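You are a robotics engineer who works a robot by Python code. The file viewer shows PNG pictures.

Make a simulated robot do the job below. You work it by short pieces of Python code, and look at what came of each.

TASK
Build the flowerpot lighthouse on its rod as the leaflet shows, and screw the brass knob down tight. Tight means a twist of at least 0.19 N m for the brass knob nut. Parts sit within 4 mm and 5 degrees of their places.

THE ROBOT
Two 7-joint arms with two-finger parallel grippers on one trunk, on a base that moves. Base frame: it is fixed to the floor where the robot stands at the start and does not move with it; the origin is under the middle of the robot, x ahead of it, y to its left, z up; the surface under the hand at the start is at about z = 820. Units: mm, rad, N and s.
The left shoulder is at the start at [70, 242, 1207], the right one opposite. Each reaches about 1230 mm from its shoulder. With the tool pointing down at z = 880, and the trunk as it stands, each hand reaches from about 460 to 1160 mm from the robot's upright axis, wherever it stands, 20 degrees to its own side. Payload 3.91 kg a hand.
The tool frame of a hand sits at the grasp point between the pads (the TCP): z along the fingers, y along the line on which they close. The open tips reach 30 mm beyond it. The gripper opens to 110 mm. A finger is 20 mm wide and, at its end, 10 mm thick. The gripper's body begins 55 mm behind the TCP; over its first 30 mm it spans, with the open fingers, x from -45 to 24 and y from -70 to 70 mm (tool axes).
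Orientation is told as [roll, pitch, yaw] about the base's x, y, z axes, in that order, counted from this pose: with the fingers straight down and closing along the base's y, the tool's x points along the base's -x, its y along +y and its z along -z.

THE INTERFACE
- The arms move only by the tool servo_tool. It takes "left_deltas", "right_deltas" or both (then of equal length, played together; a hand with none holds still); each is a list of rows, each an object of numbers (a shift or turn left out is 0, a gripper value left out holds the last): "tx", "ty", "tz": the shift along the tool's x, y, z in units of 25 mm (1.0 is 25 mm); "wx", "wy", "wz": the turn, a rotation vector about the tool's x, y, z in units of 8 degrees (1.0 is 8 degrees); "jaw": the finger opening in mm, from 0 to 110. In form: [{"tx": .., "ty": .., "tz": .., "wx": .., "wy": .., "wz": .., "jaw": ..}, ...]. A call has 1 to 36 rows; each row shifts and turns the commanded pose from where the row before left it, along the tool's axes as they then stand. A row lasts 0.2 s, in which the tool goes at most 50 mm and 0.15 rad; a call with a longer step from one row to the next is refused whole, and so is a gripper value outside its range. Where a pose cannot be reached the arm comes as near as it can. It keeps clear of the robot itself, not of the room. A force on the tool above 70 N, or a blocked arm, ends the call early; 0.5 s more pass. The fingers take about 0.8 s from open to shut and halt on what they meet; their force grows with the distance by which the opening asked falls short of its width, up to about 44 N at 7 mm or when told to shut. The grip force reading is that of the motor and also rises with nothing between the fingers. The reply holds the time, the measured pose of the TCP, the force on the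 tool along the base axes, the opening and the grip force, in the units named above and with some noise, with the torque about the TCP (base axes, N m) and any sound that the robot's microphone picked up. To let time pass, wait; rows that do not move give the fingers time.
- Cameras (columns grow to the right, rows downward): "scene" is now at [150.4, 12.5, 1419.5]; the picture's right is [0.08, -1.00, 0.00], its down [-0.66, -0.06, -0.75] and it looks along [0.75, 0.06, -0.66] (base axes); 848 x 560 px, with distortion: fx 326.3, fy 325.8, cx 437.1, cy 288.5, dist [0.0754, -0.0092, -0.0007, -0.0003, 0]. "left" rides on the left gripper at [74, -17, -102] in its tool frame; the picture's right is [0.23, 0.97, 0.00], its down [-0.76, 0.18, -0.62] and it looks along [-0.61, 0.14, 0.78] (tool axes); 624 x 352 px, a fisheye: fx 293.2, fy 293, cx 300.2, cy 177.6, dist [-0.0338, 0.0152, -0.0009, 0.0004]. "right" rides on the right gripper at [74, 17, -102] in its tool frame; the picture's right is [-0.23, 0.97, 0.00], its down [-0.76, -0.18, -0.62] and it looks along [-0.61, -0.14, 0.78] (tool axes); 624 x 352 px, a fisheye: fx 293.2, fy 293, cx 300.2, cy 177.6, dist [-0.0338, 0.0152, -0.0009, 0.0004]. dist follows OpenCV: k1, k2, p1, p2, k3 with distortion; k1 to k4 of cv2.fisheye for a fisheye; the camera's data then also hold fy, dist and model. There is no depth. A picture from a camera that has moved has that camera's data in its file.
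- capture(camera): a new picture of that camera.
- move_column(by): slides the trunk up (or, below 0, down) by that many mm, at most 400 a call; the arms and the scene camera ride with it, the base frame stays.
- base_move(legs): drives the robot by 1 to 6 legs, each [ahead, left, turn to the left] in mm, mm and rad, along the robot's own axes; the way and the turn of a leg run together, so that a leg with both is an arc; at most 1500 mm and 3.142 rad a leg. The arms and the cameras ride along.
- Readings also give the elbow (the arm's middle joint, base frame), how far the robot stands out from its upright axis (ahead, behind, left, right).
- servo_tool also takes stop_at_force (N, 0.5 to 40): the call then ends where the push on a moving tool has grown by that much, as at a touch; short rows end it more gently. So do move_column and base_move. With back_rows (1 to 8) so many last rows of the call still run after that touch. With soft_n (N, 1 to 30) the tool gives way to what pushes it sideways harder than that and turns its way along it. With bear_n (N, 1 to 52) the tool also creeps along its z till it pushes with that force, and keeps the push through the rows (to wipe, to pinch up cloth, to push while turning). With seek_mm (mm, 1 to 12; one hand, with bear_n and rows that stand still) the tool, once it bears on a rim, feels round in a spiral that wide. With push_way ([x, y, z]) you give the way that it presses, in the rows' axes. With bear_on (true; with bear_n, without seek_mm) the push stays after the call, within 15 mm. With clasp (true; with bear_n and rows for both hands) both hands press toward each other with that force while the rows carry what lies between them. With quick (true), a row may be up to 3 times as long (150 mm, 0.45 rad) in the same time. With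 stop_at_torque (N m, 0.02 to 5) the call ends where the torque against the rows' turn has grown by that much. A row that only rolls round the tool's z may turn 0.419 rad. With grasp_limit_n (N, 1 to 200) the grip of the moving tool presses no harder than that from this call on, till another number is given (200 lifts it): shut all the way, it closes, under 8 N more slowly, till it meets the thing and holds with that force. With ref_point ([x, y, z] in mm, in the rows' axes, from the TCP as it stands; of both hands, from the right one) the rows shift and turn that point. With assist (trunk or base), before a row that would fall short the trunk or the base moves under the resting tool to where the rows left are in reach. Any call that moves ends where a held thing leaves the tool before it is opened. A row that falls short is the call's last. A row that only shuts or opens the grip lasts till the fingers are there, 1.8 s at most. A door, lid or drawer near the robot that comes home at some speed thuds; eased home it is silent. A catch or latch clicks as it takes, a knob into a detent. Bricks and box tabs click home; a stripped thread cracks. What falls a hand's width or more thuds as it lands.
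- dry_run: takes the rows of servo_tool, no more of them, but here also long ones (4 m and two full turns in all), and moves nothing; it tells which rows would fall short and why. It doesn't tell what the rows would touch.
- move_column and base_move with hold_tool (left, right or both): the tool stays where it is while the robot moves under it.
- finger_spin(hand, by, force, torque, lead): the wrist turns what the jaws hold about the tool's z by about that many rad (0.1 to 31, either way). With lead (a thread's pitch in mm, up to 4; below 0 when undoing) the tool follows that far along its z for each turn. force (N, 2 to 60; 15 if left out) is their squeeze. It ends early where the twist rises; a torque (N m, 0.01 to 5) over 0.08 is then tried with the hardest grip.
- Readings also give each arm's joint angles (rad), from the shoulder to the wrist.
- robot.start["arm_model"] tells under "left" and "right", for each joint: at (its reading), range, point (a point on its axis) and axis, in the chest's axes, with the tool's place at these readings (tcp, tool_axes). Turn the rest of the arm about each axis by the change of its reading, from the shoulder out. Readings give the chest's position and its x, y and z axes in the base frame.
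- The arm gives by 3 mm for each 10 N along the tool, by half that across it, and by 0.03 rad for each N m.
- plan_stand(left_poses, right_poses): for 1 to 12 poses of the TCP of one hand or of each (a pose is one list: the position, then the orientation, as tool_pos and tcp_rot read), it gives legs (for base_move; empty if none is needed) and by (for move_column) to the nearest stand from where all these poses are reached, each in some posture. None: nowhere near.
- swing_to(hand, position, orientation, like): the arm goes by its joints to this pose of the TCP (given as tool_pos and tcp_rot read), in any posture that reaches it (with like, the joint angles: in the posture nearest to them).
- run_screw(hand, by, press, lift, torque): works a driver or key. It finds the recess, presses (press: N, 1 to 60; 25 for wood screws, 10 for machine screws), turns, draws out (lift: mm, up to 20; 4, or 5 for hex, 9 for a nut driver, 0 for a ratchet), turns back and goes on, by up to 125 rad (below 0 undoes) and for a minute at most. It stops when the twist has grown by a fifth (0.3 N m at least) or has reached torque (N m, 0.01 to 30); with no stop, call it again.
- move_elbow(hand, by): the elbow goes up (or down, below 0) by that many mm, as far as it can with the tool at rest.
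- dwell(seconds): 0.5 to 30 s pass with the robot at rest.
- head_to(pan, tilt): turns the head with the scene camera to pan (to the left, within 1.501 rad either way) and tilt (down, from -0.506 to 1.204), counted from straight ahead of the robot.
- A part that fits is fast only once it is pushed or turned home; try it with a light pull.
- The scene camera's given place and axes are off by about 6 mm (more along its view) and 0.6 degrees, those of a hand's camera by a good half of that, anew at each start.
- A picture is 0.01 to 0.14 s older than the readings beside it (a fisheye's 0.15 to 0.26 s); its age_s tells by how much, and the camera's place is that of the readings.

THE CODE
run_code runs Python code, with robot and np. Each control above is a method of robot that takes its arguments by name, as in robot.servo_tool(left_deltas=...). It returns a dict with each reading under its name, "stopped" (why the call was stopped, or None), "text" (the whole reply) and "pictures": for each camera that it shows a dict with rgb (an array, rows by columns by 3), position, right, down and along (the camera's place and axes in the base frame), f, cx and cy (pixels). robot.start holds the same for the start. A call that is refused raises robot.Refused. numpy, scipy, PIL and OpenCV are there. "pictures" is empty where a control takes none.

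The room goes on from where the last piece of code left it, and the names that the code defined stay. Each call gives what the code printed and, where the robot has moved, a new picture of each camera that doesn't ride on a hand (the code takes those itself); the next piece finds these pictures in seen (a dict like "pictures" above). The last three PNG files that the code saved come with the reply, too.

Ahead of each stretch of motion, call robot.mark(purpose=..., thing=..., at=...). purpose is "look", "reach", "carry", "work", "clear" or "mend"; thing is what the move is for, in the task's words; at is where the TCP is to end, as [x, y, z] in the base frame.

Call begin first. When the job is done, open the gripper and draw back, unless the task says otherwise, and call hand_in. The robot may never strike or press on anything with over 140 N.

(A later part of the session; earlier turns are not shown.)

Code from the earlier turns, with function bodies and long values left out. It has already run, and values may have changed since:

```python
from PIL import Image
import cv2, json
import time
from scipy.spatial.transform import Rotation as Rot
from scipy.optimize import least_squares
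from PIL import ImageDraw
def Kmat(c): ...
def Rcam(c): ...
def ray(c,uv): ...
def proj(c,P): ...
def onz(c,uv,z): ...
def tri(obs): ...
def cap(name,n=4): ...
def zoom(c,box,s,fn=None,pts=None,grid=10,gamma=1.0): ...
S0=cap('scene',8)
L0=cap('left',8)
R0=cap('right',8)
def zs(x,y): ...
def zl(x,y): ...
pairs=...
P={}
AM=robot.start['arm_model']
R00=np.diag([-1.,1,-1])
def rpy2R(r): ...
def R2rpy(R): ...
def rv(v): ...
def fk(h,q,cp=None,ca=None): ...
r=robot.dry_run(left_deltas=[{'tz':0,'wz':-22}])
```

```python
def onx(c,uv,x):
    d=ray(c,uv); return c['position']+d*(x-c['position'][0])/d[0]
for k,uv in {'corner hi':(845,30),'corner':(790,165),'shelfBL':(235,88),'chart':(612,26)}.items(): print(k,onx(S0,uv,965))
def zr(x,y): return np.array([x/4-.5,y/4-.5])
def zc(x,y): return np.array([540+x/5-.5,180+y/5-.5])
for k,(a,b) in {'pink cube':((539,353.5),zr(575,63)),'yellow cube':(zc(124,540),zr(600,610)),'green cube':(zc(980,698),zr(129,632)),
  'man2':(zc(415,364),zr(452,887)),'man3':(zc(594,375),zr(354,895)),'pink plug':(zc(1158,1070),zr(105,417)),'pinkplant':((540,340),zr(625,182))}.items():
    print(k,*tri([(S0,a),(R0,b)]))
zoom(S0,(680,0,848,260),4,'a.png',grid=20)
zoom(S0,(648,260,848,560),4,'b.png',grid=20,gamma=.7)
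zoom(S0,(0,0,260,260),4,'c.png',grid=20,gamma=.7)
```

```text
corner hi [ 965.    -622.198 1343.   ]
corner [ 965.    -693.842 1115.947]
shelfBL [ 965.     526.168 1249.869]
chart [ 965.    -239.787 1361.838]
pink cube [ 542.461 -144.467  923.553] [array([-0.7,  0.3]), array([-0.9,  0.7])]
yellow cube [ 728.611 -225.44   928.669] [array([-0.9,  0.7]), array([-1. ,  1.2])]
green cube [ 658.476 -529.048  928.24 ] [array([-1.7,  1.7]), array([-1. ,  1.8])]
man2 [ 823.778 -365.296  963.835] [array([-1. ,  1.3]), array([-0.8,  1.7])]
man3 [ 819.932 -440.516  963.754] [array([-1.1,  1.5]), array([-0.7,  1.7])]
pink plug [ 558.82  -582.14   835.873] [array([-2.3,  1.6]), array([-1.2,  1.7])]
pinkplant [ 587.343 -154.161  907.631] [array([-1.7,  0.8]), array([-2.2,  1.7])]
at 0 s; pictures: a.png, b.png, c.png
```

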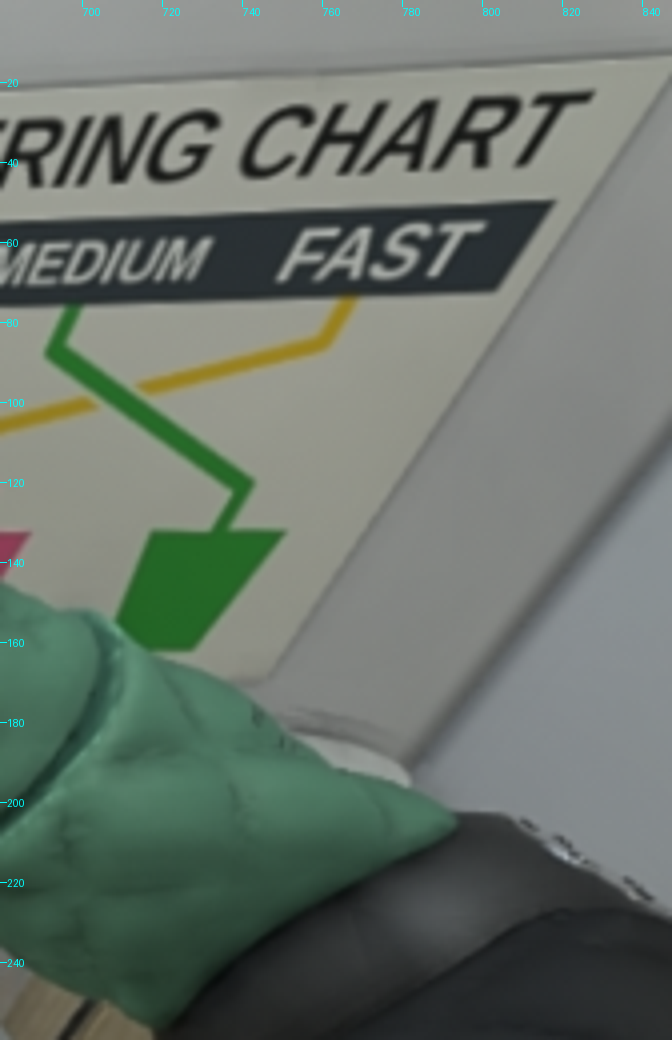

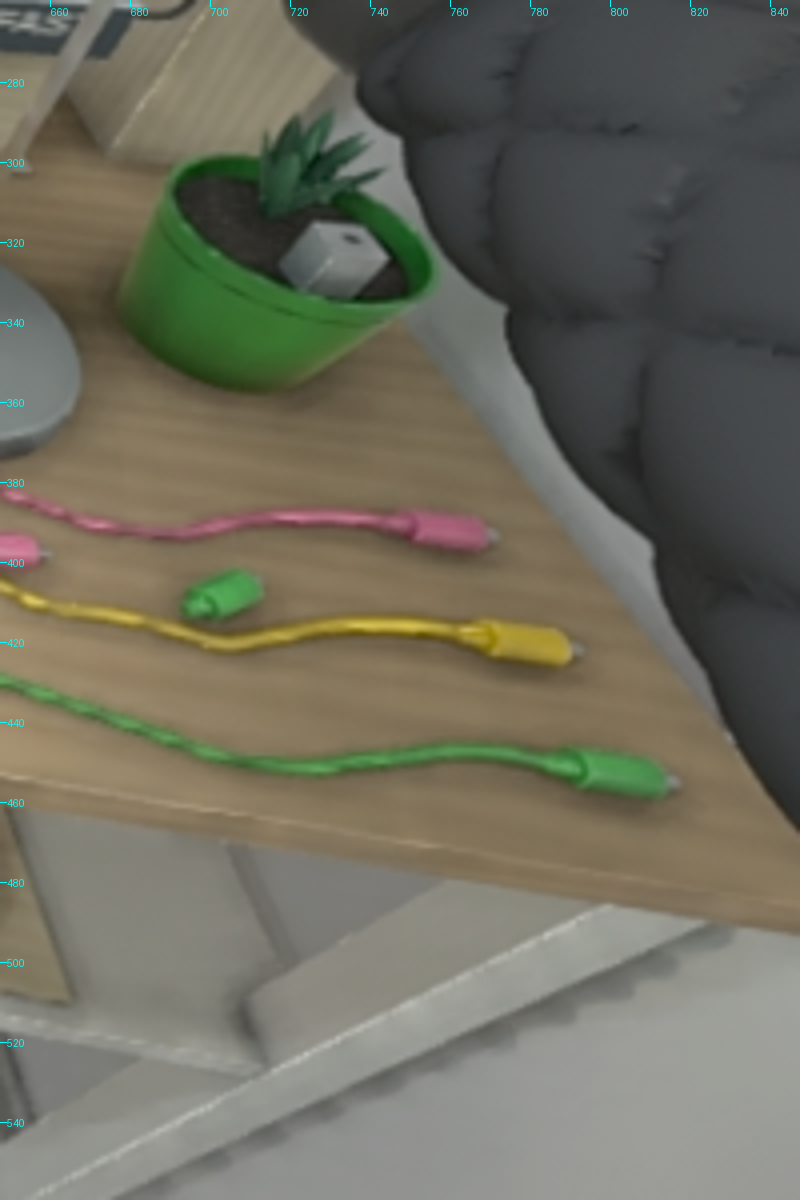

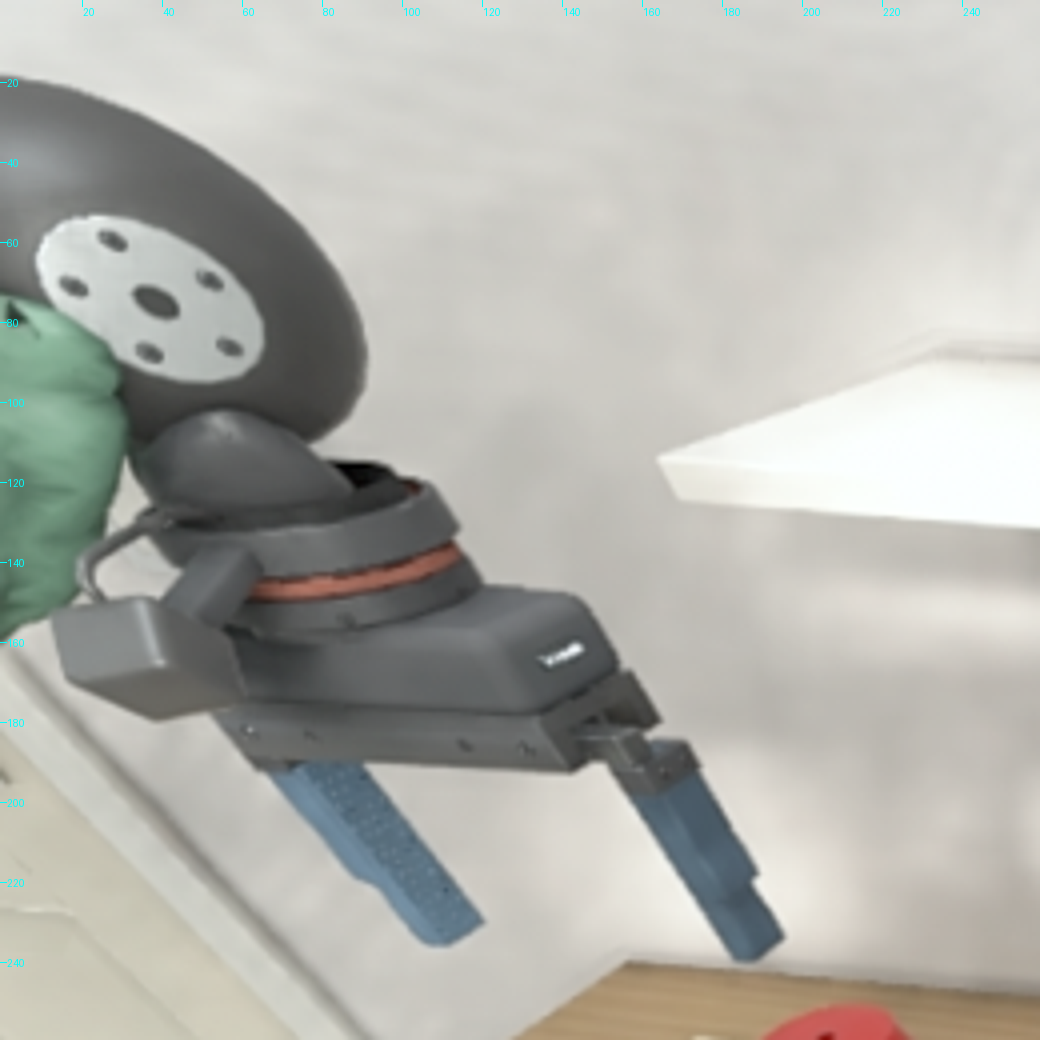

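```python
print('corner',onx(S0,(847,107),965),onx(S0,(782,190),965))
print('shelf front',onz(S0,(164,114),1250))
def Rtop(psi,al):
    ps,a=np.radians([psi,al])
    z=np.array([np.cos(a)*np.cos(ps),np.cos(a)*np.sin(ps),-np.sin(a)]);x=np.array([np.sin(a)*np.cos(ps),np.sin(a)*np.sin(ps),np.cos(a)])
    return np.c_[x,np.cross(z,x),z]
def Rside(psi,al,roll): return Rtop(psi,al)@rv([0,0,np.radians(roll)])
CP=np.array(robot.start['chest position'])+[0,0,200]
def ik(h,p,R,q0,elbow=None,cp=None,we=0.05):
    cp=CP if cp is None else cp
    rg=np.array(AM[h]['range']); q0=np.clip(q0,rg[:,0]+.011,rg[:,1]-.011)
    def f(q):
        pp,RR,pts,_=fk(h,q,cp)
        e=[pp-p,300*Rot.from_matrix(RR@R.T).as_rotvec(),0.5*(q-q0)]
        if elbow is not None: e.append(we*(pts[3]-elbow))
        return np.concatenate(e)
    s=least_squares(f,q0,bounds=(rg[:,0]+.01,rg[:,1]-.01))
    pp,RR,pts,_=fk(h,s.x,cp)
    return s.x,np.linalg.norm(s.fun[:6]),pts
qL=np.array(robot.start['left_joint angles']);qR=np.array(robot.start['right_joint angles'])
rod=np.array([661,-362.])
print('left')
q=qL.copy(); q[6]=-2.2
for nm,p,R,el in [('big',(771,628,905),Rtop(15,28),(200,650,1000)),('mid',(620,150,1280),Rtop(-10,28),(250,500,1050)),('top',(661,-362,1290),Rtop(-35,28),(450,200,1200)),('low',(661,-362,920),Rtop(-35,28),(450,200,1050)),
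   ('knob',(661,-362,1200),Rtop(-35,90),(500,200,1300)),('green',(609,581,865),Rtop(15,30),(200,650,1000)),('blue',(621,647,865),Rtop(40,30),(200,650,1000)),('white',(715,801,890),Rtop(30,30),(200,650,1000)),('small',(772,500,890),Rtop(0,30),(200,650,1000)),('roof',(820,760,850),Rtop(30,60),(200,650,1000))]:
    q,e,pts=ik('left',np.array(p,float),R,q,np.array(el),we=.01); print(nm,q,round(e,1),pts[3],pts[5])
print('right')
for roll in (90,-90,180,0):
  R=Rside(20,0,roll); 
  for q0 in (qR,np.array([0,.4,0,1.8,0,0,0]),np.array([0,.4,0,1.8,-1.5,1,1.5]),np.array([0,.4,0,1.8,1.5,-1,1.5])):
    q,e,pts=ik('right',np.array([520,-540,1150.]),R,q0,np.array([60,-450,900]),we=.02); print(roll,R[:,0],q,round(e,1),pts[3],pts[5])
```

```text
corner [ 965.    -715.17  1225.954] [ 965.    -715.548 1059.434]
shelf front [ 747.961  529.709 1250.   ]
left
big [ 0.015  0.815 -0.132  1.651  0.142 -0.607 -2.365] 0.0 [ 112.257  631.99  1032.961] [609.032 584.478 994.135]
mid [ 0.522  0.543 -0.492  2.503  0.26  -1.658 -2.478] 7.0 [ 333.827  505.878 1013.704] [ 461.965  177.876 1369.428]
top [ 1.043 -0.055 -1.171  1.862  0.22  -1.437 -2.256] 0.0 [ 542.038  177.687 1147.958] [ 523.548 -265.889 1379.128]
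low [ 0.807  0.048 -1.521  1.571 -0.162 -0.985 -1.936] 0.0 [ 462.694  230.361 1033.173] [ 523.556 -265.878 1009.123]
knob [ 1.329 -0.155 -1.329  1.396  1.28  -1.796 -2.263] 0.0 [ 585.496  122.339 1288.889] [ 660.898 -362.054 1389.934]
green [-0.374  0.918 -0.077  1.922 -0.14  -0.636 -1.974] 0.0 [ -16.398  669.421 1085.22 ] [450.142 538.319 959.919]
blue [-0.251  0.896 -0.13   1.851 -0.237 -0.997 -1.719] 0.0 [  20.926  660.974 1066.743] [495.043 541.186 959.917]
white [-0.064  0.781  0.123  1.503  0.182 -0.619 -2.431] 0.0 [  82.344  625.638 1024.309] [572.603 718.644 984.933]
small [ 0.061  0.832 -0.306  1.734  0.261 -0.563 -2.498] 0.0 [ 128.016  633.789 1036.973] [607.5   499.874 984.936]
roof [ 0.375  0.76  -0.164  1.178  0.558 -1.065 -2.717] 0.0 [ 249.235  609.991 1051.649] [ 737.789  712.39  1014.475]
right
90 [ 0.342 -0.94   0.   ] [ 0.93   1.919 -1.292  2.314 -2.852  0.09  -2.992] 211.0 [ -44.903 -763.792 1505.147] [ 389.043 -600.786 1316.048]
90 [ 0.342 -0.94   0.   ] [-0.229  0.209  0.773  2.243 -1.645  1.015  0.746] 0.1 [ -23.114 -380.62   890.595] [ 341.475 -605.057 1150.083]
90 [ 0.342 -0.94   0.   ] [-0.226  0.206  0.775  2.243 -1.646  1.019  0.745] 0.1 [ -21.763 -379.164  889.967] [ 341.475 -605.056 1150.087]
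90 [ 0.342 -0.94   0.   ] [-0.869  0.905  0.603  2.243  2.738 -0.133  2.992] 0.4 [-152.406 -681.735 1178.362] [ 341.475 -604.96  1149.682]
-90 [-0.342  0.94   0.   ] [-0.945  0.97   0.619  2.243 -2.852 -0.127 -0.814] 0.3 [-145.555 -701.595 1213.499] [ 341.464 -604.717 1149.739]
-90 [-0.342  0.94   0.   ] [-0.227  0.206  0.775  2.243  1.496 -1.018  0.745] 0.1 [ -22.13  -379.413  890.098] [ 341.458 -605.006 1149.986]
-90 [-0.342  0.94   0.   ] [-0.869  0.906  0.603  2.243 -0.404  0.133  2.992] 0.4 [-152.402 -681.783 1178.45 ] [ 341.468 -604.938 1149.647]
-90 [-0.342  0.94   0.   ] [-0.227  0.205  0.775  2.243  1.496 -1.019  0.745] 0.1 [ -21.798 -379.058  889.946] [ 341.457 -605.008 1149.987]
180 [ 0. -0. -1.] [ 2.196  2.171 -2.522  2.243 -2.852 -0.127 -2.385] 0.3 [-145.545 -701.61  1213.522] [ 341.481 -604.777 1149.751]
180 [ 0. -0. -1.] [-0.229  0.208  0.773  2.243 -1.645  1.015  2.316] 0.1 [ -23.009 -380.46   890.533] [ 341.476 -605.061 1150.025]
180 [ 0. -0. -1.] [-0.226  0.205  0.775  2.243 -1.646  1.019  2.316] 0.1 [ -21.655 -379.001  889.905] [ 341.476 -605.06  1150.029]
180 [ 0. -0. -1.] [-0.227  0.206  0.775  2.243  1.496 -1.019 -0.826] 0.1 [ -21.893 -379.229  890.008] [ 341.477 -605.06  1149.993]
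0 [0. 0. 1.] [-0.945  0.97   0.619  2.243 -2.852 -0.127  0.757] 0.3 [-145.557 -701.605 1213.526] [ 341.462 -604.713 1149.794]
0 [0. 0. 1.] [-0.23   0.209  0.773  2.243 -1.644  1.014 -0.825] 0.1 [ -23.285 -380.738  890.657] [ 341.456 -605.003 1150.081]
0 [0. 0. 1.] [-0.227  0.206  0.775  2.243 -1.646  1.019 -0.826] 0.1 [ -21.937 -379.284  890.03 ] [ 341.456 -605.002 1150.085]
0 [0. 0. 1.] [-0.226  0.205  0.775  2.243  1.496 -1.02   2.316] 0.1 [ -21.638 -378.93   889.884] [ 341.456 -605.005 1150.042]
at 0 s; pictures: none, as the robot has not moved
```

```python
def body_spheres(h,q,cp=None,jaw=110):
    p,R,pts,_=fk(h,q,CP if cp is None else cp)
    S=[]
    for t in np.linspace(0.2,1,7): S.append((*(pts[1]+(pts[3]-pts[1])*t),80,0))
    for t in np.linspace(0,1,8): S.append((*(pts[3]+(pts[5]-pts[3])*t),75-20*t,1))
    sg=-1 if h=='left' else 1
    for v,r_ in [((0,0,-135),50),((74,17*sg,-112),30)]+[((-10,y,z),36) for y in (-48,0,48) for z in (-80,-100)]+[((0,s_*(jaw/2+7),z),13) for s_ in (-1,1) for z in (-40,-10,20)]:
        S.append((*(p+R@np.array(v,float)),r_,2))
    return np.array(S)
def dseg(Pn,a,b):
    a=np.array(a,float);b=np.array(b,float);t=np.clip((Pn-a)@(b-a)/((b-a)@(b-a)),0,1);return np.linalg.norm(Pn-a-t[:,None]*(b-a),axis=1)
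def dbox(Pn,lo,hi): return np.linalg.norm(np.maximum(0,np.maximum(np.array(lo)-Pn,Pn-np.array(hi))),axis=1)
def dleaf(Pn):
    Q=Pn.copy(); Q[:,1]-=np.clip(Q[:,1],-60,370); return dseg(Q,(504,0,820),(655,0,1088))
def clear(S):
    Pn=S[:,:3];r_=S[:,3]
    D={'rod':dseg(Pn,(661,-362,830),(661,-362,1190)),'leaf':dleaf(Pn),'wall':Pn[:,1]+715,'shelf':dbox(Pn,(745,-240,1225),(970,535,1255)),
       'table':dbox(Pn,(435,-660,100),(970,960,826)),'pink':dbox(Pn,(515,-215,820),(625,-100,930)),'yellow':dbox(Pn,(680,-250,820),(795,-135,935))}
    return {k:int((v-r_).min()) for k,v in D.items()}
def simj(h,q0,q1,n=11):
    for t in np.linspace(0,1,n):
        q=q0+(q1-q0)*t; p,R,pts,_=fk(h,q,CP); print(round(t,2),p.round(),pts[3].round(),R[:,2].round(2),clear(body_spheres(h,q)))
RP=Rside(10,0,90); pP=np.array([490,-490,1140.])
qP,e,pts=ik('right',pP,RP,np.array([-.2,.2,.7,2.2,-1.6,1,.7]),np.array([60,-400,880]),we=.02); print(qP,e)
simj('right',qR,qP)
qb,e,pts=ik('left',np.array([680,600,1040.]),Rtop(15,28),np.array([0,.8,0,1.6,.1,-.6,-2.3]),np.array([100,650,1050]),we=.02); print(qb,e)
simj('left',qL,qb)
```

```text
[-0.299  0.052  0.731  2.393 -1.873  0.898  0.821] 0.0913744172824326
0.0 [ 631.   24. 1365.] [ 576. -428. 1344.] [ 0.01  0.   -1.  ] {'rod': 107, 'leaf': 244, 'wall': 207, 'shelf': 131, 'table': 437, 'pink': 382, 'yellow': 377}
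0.1 [ 617.   51. 1361.] [ 564. -413. 1262.] [-0.04  0.28 -0.96] {'rod': 50, 'leaf': 230, 'wall': 222, 'shelf': 124, 'table': 356, 'pink': 306, 'yellow': 303}
0.2 [ 611.   59. 1365.] [ 539. -399. 1183.] [-0.08  0.54 -0.84] {'rod': 46, 'leaf': 232, 'wall': 236, 'shelf': 118, 'table': 276, 'pink': 232, 'yellow': 241}
0.3 [ 616.   46. 1370.] [ 499. -385. 1107.] [-0.07  0.75 -0.66] {'rod': 71, 'leaf': 225, 'wall': 249, 'shelf': 123, 'table': 200, 'pink': 166, 'yellow': 203}
0.4 [ 629.   12. 1368.] [ 446. -372. 1038.] [ 0.01  0.9  -0.44] {'rod': 95, 'leaf': 220, 'wall': 262, 'shelf': 123, 'table': 131, 'pink': 122, 'yellow': 203}
0.5 [ 644.  -43. 1354.] [ 381. -360.  978.] [ 0.14  0.96 -0.23] {'rod': 104, 'leaf': 229, 'wall': 275, 'shelf': 89, 'table': 81, 'pink': 121, 'yellow': 223}
0.6 [ 654. -116. 1325.] [ 304. -348.  929.] [ 0.33  0.94 -0.06] {'rod': 95, 'leaf': 218, 'wall': 287, 'shelf': 44, 'table': 86, 'pink': 139, 'yellow': 246}
0.7 [ 650. -203. 1281.] [ 220. -335.  894.] [0.54 0.84 0.05] {'rod': 49, 'leaf': 209, 'wall': 297, 'shelf': 29, 'table': 135, 'pink': 173, 'yellow': 274}
0.8 [ 624. -299. 1230.] [ 128. -323.  874.] [0.74 0.66 0.09] {'rod': 27, 'leaf': 250, 'wall': 235, 'shelf': 102, 'table': 181, 'pink': 220, 'yellow': 237}
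0.9 [ 570. -397. 1179.] [  33. -310.  870.] [0.9  0.43 0.06] {'rod': 60, 'leaf': 333, 'wall': 171, 'shelf': 202, 'table': 223, 'pink': 252, 'yellow': 238}
1.0 [ 490. -490. 1140.] [ -62. -296.  884.] [ 0.98  0.17 -0.  ] {'rod': 182, 'leaf': 430, 'wall': 102, 'shelf': 328, 'table': 231, 'pink': 296, 'yellow': 311}
[-0.209  0.844  0.152  2.028  0.269 -0.85  -2.453] 0.03132680575748388
0.0 [ 584.  507. 1351.] [ 208.  760. 1327.] [ 0.01  0.   -1.  ] {'rod': 809, 'leaf': 251, 'wall': 980, 'shelf': 165, 'table': 470, 'pink': 663, 'yellow': 695}
0.1 [ 619.  499. 1316.] [ 214.  753. 1297.] [ 0.13 -0.02 -0.99] {'rod': 797, 'leaf': 211, 'wall': 978, 'shelf': 104, 'table': 440, 'pink': 638, 'yellow': 669}
0.2 [ 650.  496. 1282.] [ 215.  745. 1266.] [ 0.24 -0.03 -0.97] {'rod': 794, 'leaf': 173, 'wall': 977, 'shelf': 48, 'table': 411, 'pink': 620, 'yellow': 650}
0.3 [ 676.  496. 1249.] [ 211.  736. 1234.] [ 0.36 -0.03 -0.93] {'rod': 794, 'leaf': 139, 'wall': 975, 'shelf': 5, 'table': 376, 'pink': 609, 'yellow': 639}
0.4 [ 698.  500. 1217.] [ 201.  726. 1201.] [ 0.46 -0.02 -0.89] {'rod': 801, 'leaf': 119, 'wall': 973, 'shelf': -12, 'table': 335, 'pink': 609, 'yellow': 638}
0.5 [ 713.  508. 1185.] [ 185.  715. 1169.] [ 0.56 -0.   -0.83] {'rod': 816, 'leaf': 123, 'wall': 971, 'shelf': -13, 'table': 295, 'pink': 619, 'yellow': 649}
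0.6 [ 722.  521. 1155.] [ 164.  704. 1139.] [ 0.65  0.03 -0.76] {'rod': 830, 'leaf': 137, 'wall': 969, 'shelf': -11, 'table': 260, 'pink': 627, 'yellow': 660}
0.7 [ 723.  537. 1125.] [ 138.  691. 1112.] [ 0.72  0.07 -0.69] {'rod': 828, 'leaf': 140, 'wall': 966, 'shelf': 17, 'table': 232, 'pink': 631, 'yellow': 657}
0.8 [ 717.  556. 1095.] [ 107.  678. 1087.] [ 0.78  0.12 -0.62] {'rod': 830, 'leaf': 122, 'wall': 963, 'shelf': 55, 'table': 211, 'pink': 616, 'yellow': 645}
0.9 [ 702.  578. 1067.] [  72.  664. 1067.] [ 0.82  0.18 -0.54] {'rod': 839, 'leaf': 114, 'wall': 961, 'shelf': 106, 'table': 198, 'pink': 608, 'yellow': 641}
1.0 [ 680.  600. 1040.] [  32.  649. 1052.] [ 0.85  0.23 -0.47] {'rod': 841, 'leaf': 128, 'wall': 958, 'shelf': 131, 'table': 191, 'pink': 610, 'yellow': 648}
at 0 s; pictures: none, as the robot has not moved
```

```python
from scipy.interpolate import CubicSpline, PchipInterpolator
from scipy.spatial.transform import RotationSpline
def jac(h,q,cp):
    p,R,pts,axs=fk(h,q,cp); return np.r_[np.cross(axs,p-pts).T/300,axs.T],p,R
def track(h,q,poses,cp=None,show=3,jaw=110):
    cp=CP if cp is None else cp
    rg=np.array(AM[h]['range']);out=[]
    for i,(pt,Rt) in enumerate(poses):
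        for it in range(12):
            J,p,R=jac(h,q,cp); e=np.r_[(pt-p)/300,Rot.from_matrix(Rt@R.T).as_rotvec()]
            dq=J.T@np.linalg.solve(J@J.T+1e-3*np.eye(6),e)
            lim=((q+dq<rg[:,0])|(q+dq>rg[:,1]))
            if lim.any():
                J2=J.copy();J2[:,lim]=0;dq=J2.T@np.linalg.solve(J2@J2.T+1e-3*np.eye(6),e)
            q=np.clip(q+dq,rg[:,0],rg[:,1])
        out.append(q)
        if show and (i%show==0 or i==len(poses)-1):
            p,R,pts,_=fk(h,q,cp); print(i,p.round(),'el',pts[3].round(),q.round(2),int(np.linalg.norm(e)*300),list(clear(body_spheres(h,q,cp,jaw)).values()))
    return out
def path(ps,Rs,step=42,astep=0.125,n=None,ease=True):
    """smooth path through waypoints; returns list of poses (without the first)"""
    ps=np.array(ps,float); Rr=Rot.from_matrix(np.array(Rs))
    seg=np.array([max(np.linalg.norm(ps[i+1]-ps[i])/step,(Rr[i].inv()*Rr[i+1]).magnitude()/astep,1e-3) for i in range(len(ps)-1)])
    t=np.r_[0,np.cumsum(seg)]
    cs=PchipInterpolator(t,ps) ; 
    rs=RotationSpline(t,Rr)
    tt=np.linspace(0,t[-1],600); PP=cs(tt); RR=rs(tt)
    ds=np.maximum(np.linalg.norm(np.diff(PP,axis=0),axis=1)/step,(RR[:-1].inv()*RR[1:]).magnitude()/astep)+1e-9
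    s=np.r_[0,np.cumsum(ds)]
    if n is None: n=int(np.ceil(s[-1]+(2 if ease else 0)))
    w=np.ones(n)
    if ease and n>=3:
        w[0]=w[-1]=.35
        if n>=6: w[1]=w[-2]=.72
    u=np.cumsum(w)/w.sum()*s[-1]; ti=np.interp(u,s,tt)
    return [(cs(x),rs(x).as_matrix()) for x in ti]
def rows_from(p0,R0,poses,jaw=None):
    rows=[];p,R=np.array(p0,float),R0
    for i,(p1,R1) in enumerate(poses):
        d=R.T@(p1-p)/25; w=Rot.from_matrix(R.T@R1).as_rotvec()/np.radians(8)
        row=dict(tx=float(d[0]),ty=float(d[1]),tz=float(d[2]),wx=float(w[0]),wy=float(w[1]),wz=float(w[2]))
        if jaw is not None:
            j=jaw[i] if np.ndim(jaw) else jaw
            if j is not None: row['jaw']=float(j)
        rows.append(row);p,R=p1,R1
    return rows
pR0=np.array([640,28,1360.])
for RP_ in (Rside(10,0,90),):
    Rm=Rot.from_matrix(R00)*Rot.from_rotvec(Rot.from_matrix(R00.T@RP_).as_rotvec()*.55)
    print(Rot.from_matrix(R00.T@RP_).as_rotvec())
    pp=path([pR0,(480,-230,1290),pP],[R00,Rm.as_matrix(),RP_]); print(len(pp))
    track('right',qR,pp,show=2)
```

```text
[ 1.122 -1.337 -1.337]
20
0 [ 631.   20. 1360.] el [ 575. -432. 1349.] [ 1.43  0.42 -1.12  1.98 -1.57  2.   -1.64] 0 [113, 238, 203, 128, 443, 387, 384]
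2 [ 589.  -20. 1355.] el [ 560. -475. 1386.] [ 1.5   0.51 -1.21  2.15 -1.61  2.   -1.7 ] 0 [167, 236, 160, 156, 480, 401, 406]
4 [ 545.  -70. 1344.] el [ 536. -521. 1422.] [ 1.58  0.6  -1.31  2.34 -1.7   2.   -1.79] 0 [220, 236, 114, 185, 468, 373, 403]
6 [ 511. -122. 1328.] el [ 504. -567. 1445.] [ 1.65  0.71 -1.42  2.51 -1.85  2.   -1.91] 0 [251, 237, 68, 207, 445, 342, 384]
8 [ 538. -154. 1316.] el [ 482. -594. 1439.] [ 1.64  0.77 -1.49  2.51 -2.01  2.01 -2.14] 63 [218, 213, 41, 176, 426, 322, 352]
10 [ 577. -209. 1293.] el [ 433. -644. 1366.] [ 1.44  0.9  -1.39  2.51 -2.35  2.01 -2.51] 113 [163, 197, -9, 133, 397, 293, 310]
12 [ 614. -295. 1241.] el [ 321. -723. 1434.] [ 1.73  1.15 -1.93  2.51 -2.71  1.54 -2.62] 140 [83, 222, -87, 115, 341, 243, 244]
14 [ 556. -435. 1219.] el [  -8. -764. 1279.] [ 2.39  1.88 -2.57  2.51 -2.71  0.78 -3.  ] 179 [102, 345, -129, 240, 330, 285, 290]
16 [ 584. -400. 1228.] el [ 113. -784. 1405.] [ 2.35  1.55 -2.57  2.51 -2.71  0.99 -3.  ] 185 [79, 325, -148, 201, 330, 275, 275]
18 [ 580. -405. 1218.] el [ 111. -784. 1403.] [ 2.33  1.56 -2.57  2.51 -2.71  1.02 -3.  ] 253 [85, 329, -148, 208, 319, 270, 271]
19 [ 579. -406. 1216.] el [ 111. -784. 1403.] [ 2.33  1.56 -2.57  2.51 -2.71  1.02 -3.  ] 268 [84, 330, -148, 209, 317, 269, 270]
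at 0 s; pictures: none, as the robot has not moved
```

```python
from scipy.optimize import minimize
CAMT={'left':dict(p=np.array([74,-17,-102.]),M=np.array([[.23,.97,0],[-.76,.18,-.62],[-.61,.14,.78]]).T),
      'right':dict(p=np.array([74,17,-102.]),M=np.array([[-.23,.97,0],[-.76,-.18,-.62],[-.61,-.14,.78]]).T)}
def vcam(h,p,R):
    c=dict(L0); M=R@CAMT[h]['M']; c['position']=p+R@CAMT[h]['p']; c['right'],c['down'],c['along']=M.T; return c
q=np.array([1.043,-0.055,-1.171,1.862,0.22,-1.437,-2.256]);LS=[]
for z in (920,1020,1120,1220,1300):
    q,e,pts=ik('left',np.array([661,-362,z],float),Rtop(-35,28),q,np.array([450,200,1100]),we=.01); LS.append(body_spheres('left',q))
LS=np.concatenate(LS)
def clearf(S):
    Pn=S[:,:3];r_=S[:,3]
    return np.array([(v-r_).min() for v in (dseg(Pn,(661,-362,830),(661,-362,1190)),dleaf(Pn),Pn[:,1]+715,dbox(Pn,(745,-240,1225),(970,535,1255)),dbox(Pn,(435,-660,100),(970,960,826)),dbox(Pn,(515,-215,820),(625,-100,930)))])
def cost(q,v=False):
    c=0; mins=[]
    for t in np.linspace(.1,1,10): mins.append(clearf(body_spheres('right',qR+(q-qR)*t)))
    mins=np.array(mins); c+=(np.maximum(0,np.array([60,80,80,80,70,70])-mins)**2).sum()/100
    S=body_spheres('right',q); dl=(np.linalg.norm(S[:,None,:3]-LS[None,:,:3],axis=2)-S[:,None,3]-LS[None,:,3]).min(); c+=max(0,70-dl)**2/100
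    p,R,pts,_=fk('right',q,CP); cam=vcam('right',p,R)
    uv=proj(cam,np.array([[661,-362,z] for z in (900,1100,1200,1300)]))
    c+=(np.maximum(0,np.abs(uv[:,0]-300)-240)**2).sum()/200+(np.maximum(0,np.abs(uv[:,1]-110)-85)**2).sum()/200
    d=np.array([661,-362])-cam['position'][:2]; hd=np.degrees(np.arctan2(d[1],d[0])); c+=max(0,40-hd)**2/30+max(0,np.linalg.norm(d)-330)**2/2000
    c+=max(0,pts[3][1]+340)**2/200+max(0,abs(cam['position'][2]-1170)-80)**2/500
    c+=0.3*((q-qR)**2).sum()
    if v: print('q',q,'\n p',p.round(),'z',R[:,2].round(2),'x',R[:,0].round(2),'el',pts[3].round(),'cam',cam['position'].round(),'hd',hd,'dl',dl,'\n',mins.min(0),uv.round().tolist())
    return c
rg=np.array(AM['right']['range'])+[.08,-.08]
t0=time.time();sols=[]
for q0 in (qP,np.array([-.2,.2,.7,2.3,-1.6,1,2.3]),np.array([-.2,.2,.7,2.3,-1.6,1,-.8])):
    s=minimize(cost,q0,method='SLSQP',bounds=rg,options=dict(maxiter=30)); print(s.fun,time.time()-t0); cost(s.x,True); sols.append(s.x)
```

```text
3.8861405918623344 2.1685571670532227
q [-0.507  0.404  0.717  2.433 -1.278  0.674  0.032] 
 p [ 458. -463. 1236.] z [0.87 0.47 0.17] x [ 0.29 -0.75  0.59] el [-142. -478.  967.] cam [ 398. -574. 1248.] hd 38.90409720221865 dl 86.55367947689581 
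 [ 55.505 210.595 105.963  79.146 105.948 187.479] [[526.0, 179.0], [434.0, 111.0], [363.0, 70.0], [284.0, 32.0]]
3.6106370254969575 4.30137825012207
q [-0.438  0.385  0.709  2.426 -1.321  0.762  0.083] 
 p [ 468. -454. 1239.] z [0.85 0.51 0.16] x [ 0.33 -0.74  0.59] el [-113. -469.  949.] cam [ 413. -568. 1253.] hd 39.73131786593604 dl 75.77066120545697 
 [ 55.9   215.526 108.998  80.649 102.84  186.905] [[534.0, 176.0], [442.0, 107.0], [370.0, 63.0], [286.0, 24.0]]
3.467464373471117 6.460927963256836
q [-0.457  0.408  0.676  2.416 -1.231  0.695 -0.05 ] 
 p [ 471. -449. 1241.] z [0.83 0.51 0.21] x [ 0.29 -0.73  0.62] el [-119. -479.  957.] cam [ 416. -564. 1252.] hd 39.444749437333144 dl 73.29302724410161 
 [ 56.862 212.347 112.667  80.598 105.121 188.934] [[540.0, 195.0], [452.0, 118.0], [382.0, 70.0], [299.0, 24.0]]
at 0 s; pictures: none, as the robot has not moved
```

```python
def cost(q,v=False):
    c=0; mins=[]
    for t in np.linspace(.1,1,10): mins.append(clearf(body_spheres('right',qR+(q-qR)*t)))
    mins=np.array(mins); c+=(np.maximum(0,np.array([70,80,90,90,70,70])-mins)**2).sum()/100
    S=body_spheres('right',q); dl=(np.linalg.norm(S[:,None,:3]-LS[None,:,:3],axis=2)-S[:,None,3]-LS[None,:,3]).min(); c+=max(0,80-dl)**2/100
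    p,R,pts,_=fk('right',q,CP); cam=vcam('right',p,R)
    uv=proj(cam,np.array([[661,-362,z] for z in (880,1100,1200,1290)]))
    c+=(np.maximum(0,np.abs(uv[:,0]-300)-240)**2).sum()/200+(np.maximum(0,np.abs(uv[:,1]-110)-85)**2).sum()/200
    d=np.array([661,-362])-cam['position'][:2]; hd=np.degrees(np.arctan2(d[1],d[0])); c+=max(0,42-hd)**2/30+max(0,np.linalg.norm(d)-330)**2/2000
    c+=max(0,pts[3][1]+340)**2/200+max(0,cam['position'][2]-1300)**2/3000+max(0,90-pts[3][0])**2/500
    c+=0.3*((q-qR)**2).sum()
    if v: print('q',q,'\n p',p.round(),'z',R[:,2].round(2),'x',R[:,0].round(2),'el',pts[3].round(),'cam',cam['position'].round(),'hd',hd,'dl',dl,'\n',mins.min(0),uv.round().tolist())
    return c
sols=[]
for q0 in (qP,np.array([.3,.4,.5,2.3,-1.3,1.5,2.3]),np.array([.3,.4,.5,2.3,-1.3,1.5,-.8])):
    s=minimize(cost,q0,method='SLSQP',bounds=rg,options=dict(maxiter=50)); print(s.fun); cost(s.x,True); sols.append(s.x)
```

```text
4.968842986382269
q [ 0.088  0.444  0.719  2.433 -1.939  1.484  1.443] 
 p [ 536. -486. 1322.] z [ 0.89  0.36 -0.28] x [ 0.35 -0.93 -0.08] el [ 140. -498.  933.] cam [ 467. -593. 1328.] hd 49.9097012500165 dl 78.87350531295004 
 [ 65.818 247.26   88.707  95.2   116.23  213.375] [[537.0, 40.0], [448.0, 70.0], [381.0, 95.0], [307.0, 126.0]]
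5.020509249563425
q [ 0.104  0.45   0.676  2.433 -2.079  1.479  1.396] 
 p [ 553. -494. 1319.] z [ 0.91  0.26 -0.31] x [ 0.28 -0.96  0.02] el [ 148. -499.  935.] cam [ 475. -594. 1336.] hd 51.3182178085344 dl 78.51297450959055 
 [ 66.071 245.711  88.671  91.154 116.826 214.834] [[534.0, 82.0], [447.0, 111.0], [381.0, 134.0], [305.0, 161.0]]
6.683949548938814
q [-0.019  0.343  0.828  2.433 -1.39   1.345  0.268] 
 p [ 468. -444. 1331.] z [0.72 0.7  0.04] x [ 0.46 -0.51  0.73] el [  86. -451.  906.] cam [ 438. -562. 1369.] hd 41.856780618305145 dl 75.15403134452262 
 [ 59.074 247.441  83.449 136.106 104.949 185.722] [[541.0, 195.0], [487.0, 125.0], [441.0, 76.0], [382.0, 24.0]]
at 0 s; pictures: none, as the robot has not moved
```

```python
def cost2(q,v=False):
    p,R,pts,_=fk('right',q,CP); cam=vcam('right',p,R)
    uv=proj(cam,np.array([[661,-362,z] for z in (1080,1185,1290)]))
    c=cost(q,v)+max(0,uv[0,1]-62)**2/50+max(0,uv[1,0]-370)**2/100
    return c
s=minimize(cost2,sols[0],method='SLSQP',bounds=rg,options=dict(maxiter=50)); print(s.fun); cost2(s.x,True); qPark=s.x
simj('right',qR,qPark)
pL0=np.array([593.6,512.6,1143.6])
Rg=Rtop(15,28)
print(Rot.from_matrix(R00.T@Rg).as_rotvec())
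def Rund(psi,al): return Rtop(psi,al)@rv([0,0,np.pi])
# start with the elbow where it would be after the trunk rises under a held tool
qL2,e,pts=ik('left',pL0-[10,6,-7],R00,qL); print(qL2,pts[3])
for sgn in (1,-1):
    Rs=[Rtop(0,90)@rv([0,0,np.pi]),Rtop(5,68)@rv([0,0,np.pi+sgn*np.pi/3]),Rtop(10,47)@rv([0,0,np.pi+sgn*2*np.pi/3]),Rtop(15,30)]
    pp=path([pL0,(600,540,1100),(620,570,1050),(650,595,1000)],Rs); print(sgn,len(pp))
    track('left',qL2,pp,show=4)
```

```text
5.0578487005312525
q [ 0.113  0.463  0.707  2.433 -1.986  1.602  1.56 ] 
 p [ 534. -491. 1314.] z [ 0.86  0.33 -0.39] x [ 0.29 -0.94 -0.15] el [ 151. -507.  940.] cam [ 461. -594. 1326.] hd 49.19558903416437 dl 78.31845801381125 
 [ 67.337 248.065  87.826  89.392 119.59  219.445] [[506.0, 24.0], [422.0, 68.0], [360.0, 102.0], [291.0, 142.0]]
0.0 [ 631.   24. 1365.] [ 576. -428. 1344.] [ 0.01  0.   -1.  ] {'rod': 107, 'leaf': 244, 'wall': 207, 'shelf': 131, 'table': 437, 'pink': 382, 'yellow': 377}
0.1 [ 628.   16. 1376.] [ 563. -434. 1285.] [ 0.02  0.2  -0.98] {'rod': 74, 'leaf': 248, 'wall': 201, 'shelf': 135, 'table': 378, 'pink': 336, 'yellow': 332}
0.2 [ 631.   -6. 1387.] [ 542. -441. 1228.] [ 0.04  0.38 -0.92] {'rod': 67, 'leaf': 255, 'wall': 194, 'shelf': 138, 'table': 321, 'pink': 293, 'yellow': 295}
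0.3 [ 637.  -40. 1393.] [ 514. -448. 1173.] [ 0.09  0.53 -0.84] {'rod': 71, 'leaf': 265, 'wall': 186, 'shelf': 137, 'table': 266, 'pink': 256, 'yellow': 271}
0.4 [ 643.  -87. 1395.] [ 479. -456. 1122.] [ 0.16  0.64 -0.75] {'rod': 84, 'leaf': 275, 'wall': 178, 'shelf': 127, 'table': 215, 'pink': 230, 'yellow': 263}
0.5 [ 647. -143. 1389.] [ 437. -465. 1075.] [ 0.27  0.71 -0.65] {'rod': 106, 'leaf': 287, 'wall': 169, 'shelf': 109, 'table': 169, 'pink': 219, 'yellow': 273}
0.6 [ 646. -208. 1378.] [ 390. -474. 1034.] [ 0.39  0.73 -0.56] {'rod': 136, 'leaf': 299, 'wall': 161, 'shelf': 89, 'table': 133, 'pink': 225, 'yellow': 299}
0.7 [ 635. -278. 1361.] [ 336. -483.  999.] [ 0.53  0.7  -0.48] {'rod': 122, 'leaf': 322, 'wall': 152, 'shelf': 104, 'table': 119, 'pink': 249, 'yellow': 334}
0.8 [ 613. -351. 1343.] [ 278. -491.  972.] [ 0.66  0.62 -0.43] {'rod': 87, 'leaf': 359, 'wall': 143, 'shelf': 168, 'table': 134, 'pink': 286, 'yellow': 361}
0.9 [ 580. -423. 1326.] [ 216. -499.  952.] [ 0.77  0.49 -0.4 ] {'rod': 117, 'leaf': 405, 'wall': 135, 'shelf': 222, 'table': 172, 'pink': 329, 'yellow': 375}
1.0 [ 534. -491. 1314.] [ 151. -507.  940.] [ 0.86  0.33 -0.39] {'rod': 178, 'leaf': 458, 'wall': 87, 'shelf': 302, 'table': 225, 'pink': 379, 'yellow': 407}
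[-1.499  0.197  2.495]
[ 0.545  1.387 -0.586  2.103  1.419 -1.621  0.627] [ 158.122  769.635 1321.058]
1 27
0 [ 594.  514. 1142.] el [ 161.  768. 1316.] [ 0.54  1.38 -0.59  2.08  1.39 -1.61  0.57] 0 [793, 95, 982, 104, 282, 571, 609]
4 [ 596.  526. 1123.] el [ 134.  777. 1349.] [ 0.47  1.46 -0.62  2.13  1.27 -1.38  0.17] 0 [806, 113, 983, 101, 256, 581, 623]
8 [ 600.  539. 1101.] el [ 110.  782. 1387.] [ 0.4   1.55 -0.66  2.15  1.14 -1.09 -0.23] 0 [834, 137, 984, 102, 224, 604, 648]
12 [ 607.  553. 1078.] el [ 101.  783. 1404.] [ 0.35  1.59 -0.72  2.16  0.9  -0.87 -0.54] 0 [863, 163, 984, 112, 189, 623, 672]
16 [ 618.  568. 1054.] el [ 101.  783. 1398.] [ 0.3   1.59 -0.77  2.15  0.57 -0.76 -0.78] 0 [861, 145, 984, 132, 162, 632, 669]
20 [ 631.  580. 1030.] el [ 106.  781. 1373.] [ 0.27  1.54 -0.8   2.11  0.27 -0.77 -1.05] 0 [851, 129, 984, 161, 151, 611, 649]
24 [ 646.  592. 1006.] el [ 112.  778. 1342.] [ 0.25  1.49 -0.83  2.06 -0.02 -0.78 -1.34] 0 [851, 124, 984, 170, 150, 598, 640]
26 [ 650.  595. 1000.] el [ 114.  777. 1335.] [ 0.25  1.47 -0.84  2.04 -0.11 -0.77 -1.41] 0 [855, 125, 983, 168, 150, 598, 640]
-1 31
0 [ 594.  514. 1142.] el [ 160.  769. 1316.] [ 0.54  1.38 -0.59  2.08  1.4  -1.6   0.65] 0 [795, 93, 982, 104, 282, 571, 608]
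4 [ 595.  524. 1127.] el [ 132.  777. 1350.] [ 0.44  1.46 -0.58  2.11  1.35 -1.36  1.07] 0 [814, 91, 983, 97, 261, 583, 617]
8 [ 598.  535. 1109.] el [ 114.  781. 1378.] [ 0.37  1.53 -0.59  2.14  1.21 -1.15  1.59] 0 [806, 115, 984, 96, 235, 597, 642]
12 [ 603.  547. 1089.] el [ 105.  783. 1397.] [ 0.31  1.57 -0.63  2.16  1.02 -0.98  2.16] 0 [803, 138, 984, 104, 205, 590, 631]
16 [ 611.  559. 1069.] el [ 101.  783. 1402.] [ 0.27  1.59 -0.69  2.16  0.77 -0.84  2.78] 0 [817, 130, 984, 126, 177, 600, 639]
20 [ 604.  595. 1067.] el [  33.  778. 1339.] [ 2.22  1.74 -2.57  2.12  0.81 -0.74  2.94] 52 [871, 178, 984, 144, 179, 651, 693]
24 [ 571.  633. 1071.] el [ -67.  730. 1215.] [ 2.39  2.05 -2.57  2.11  0.95 -0.7   2.94] 111 [871, 201, 974, 200, 197, 673, 716]
28 [ 587.  661. 1038.] el [-39. 553. 977.] [ 2.82  2.57 -2.57  2.03  0.92 -0.93  2.83] 120 [834, 216, 939, 234, 184, 650, 730]
30 [ 593.  672. 1029.] el [-39. 553. 977.] [ 2.82  2.57 -2.57  1.98  1.   -0.86  2.83] 135 [834, 226, 939, 244, 179, 650, 739]
at 0 s; pictures: none, as the robot has not moved
```

```python
LOG=[]
def st(r,hs=('left','right')):
    global LAST,CP
    LAST=r; LOG.append({k:v for k,v in r.items() if k!='pictures'})
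    CP=np.array(r['chest position'])
    print('t',r['clock'],'stopped:',r['stopped'],'chest',r['chest position'])
    for h in hs:
        if h+'_tool_pos' not in r: continue
        R=rpy2R(r[h+'_tcp_rot']); z=R[:,2]
        print(h,'p',r[h+'_tool_pos'],'hd %.1f al %.1f ytilt %.2f'%(np.degrees(np.arctan2(z[1],z[0])),np.degrees(np.arcsin(-z[2])),np.degrees(np.arcsin(R[2,1]))),'F',r[h+'_force'],'T',r[h+'_ft_torque'],'w',r[h+'_gripper_width'],r[h+'_finger_force'],'\n   el',r[h+'_elbow'],'q',r[h+'_joint angles'])
    extra=[l for l in r['text'].split('\n') if not any(l.startswith(k) for k in robot.start.keys())]
    if extra: print('  >>',extra)
robot.mark(purpose='reach',thing='big red flowerpot (trunk up to work over the leaflet and rod)',at=[594,513,1144])
r=robot.move_column(by=200,hold_tool='left'); st(r)
S1=cap('scene',8);L1=cap('left',4);R1=cap('right',8); r1=r
zoom(R1,(0,0,624,352),2,'a.png',grid=20)
```

```text
t 3.5 stopped: None chest [11.1, 5.2, 1403.2]
left p [593.1, 512.1, 1142.8] hd 180.0 al 89.8 ytilt 0.00 F [-0.1, 0.7, 0.2] T [0.01, 0.03, -0.01] w 109.7 0.1 
   el [160.5, 772.9, 1314.5] q [0.518, 1.381, -0.55, 2.105, 1.412, -1.632, 0.625]
right p [640.9, 28.2, 1358.5] hd -135.0 al 89.9 ytilt -0.06 F [0.1, 0.2, -0.1] T [-0.02, 0.01, -0.01] w 109.9 0.0 
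   el [576.4, -425.0, 1340.4] q [1.415, 0.408, -1.094, 1.974, -1.55, 2.005, -1.607]
at 4 s; pictures: scene, a.png
```

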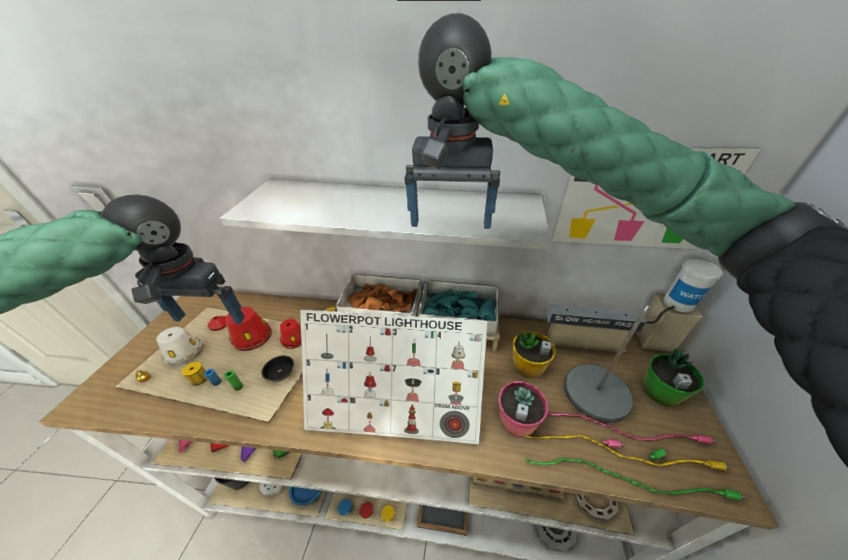

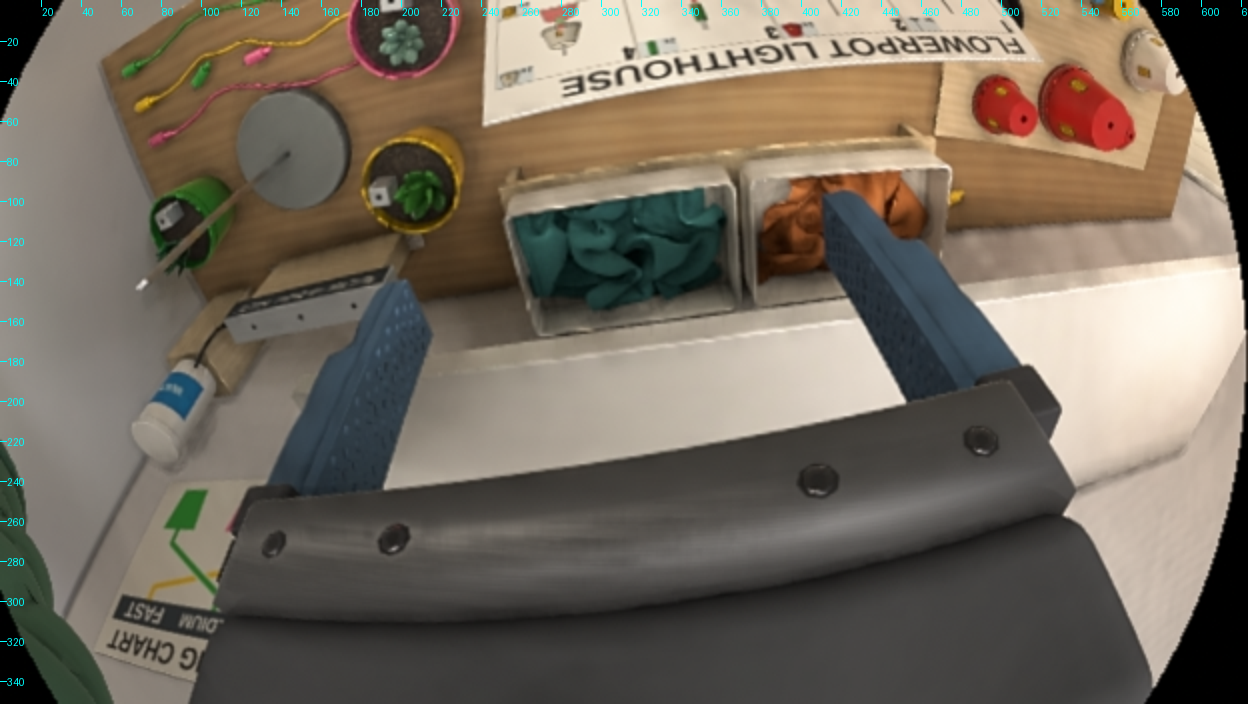

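```python
zoom(S1,(560,290,680,430),8,'a.png')
zoom(R1,(50,40,190,160),8,'b.png')
print(tri([(S0,(164,114)),(S1,(220,216))]),tri([(S0,(235,89)),(S1,(270,179))]))
print('shelf right',onz(S1,(551,238),1248),onz(S1,(541,194),1248))
```

```text
(array([ 764.349,  541.202, 1245.771]), [array([ 1.4, -0.2]), array([-1.1,  0.3])]) (array([ 954.837,  518.811, 1250.324]), [array([ 0.8, -0.1]), array([-0.6,  0.1])])
shelf right [ 742.352 -171.296 1248.   ] [ 943.393 -180.328 1248.   ]
at 4 s; pictures: a.png, b.png
```

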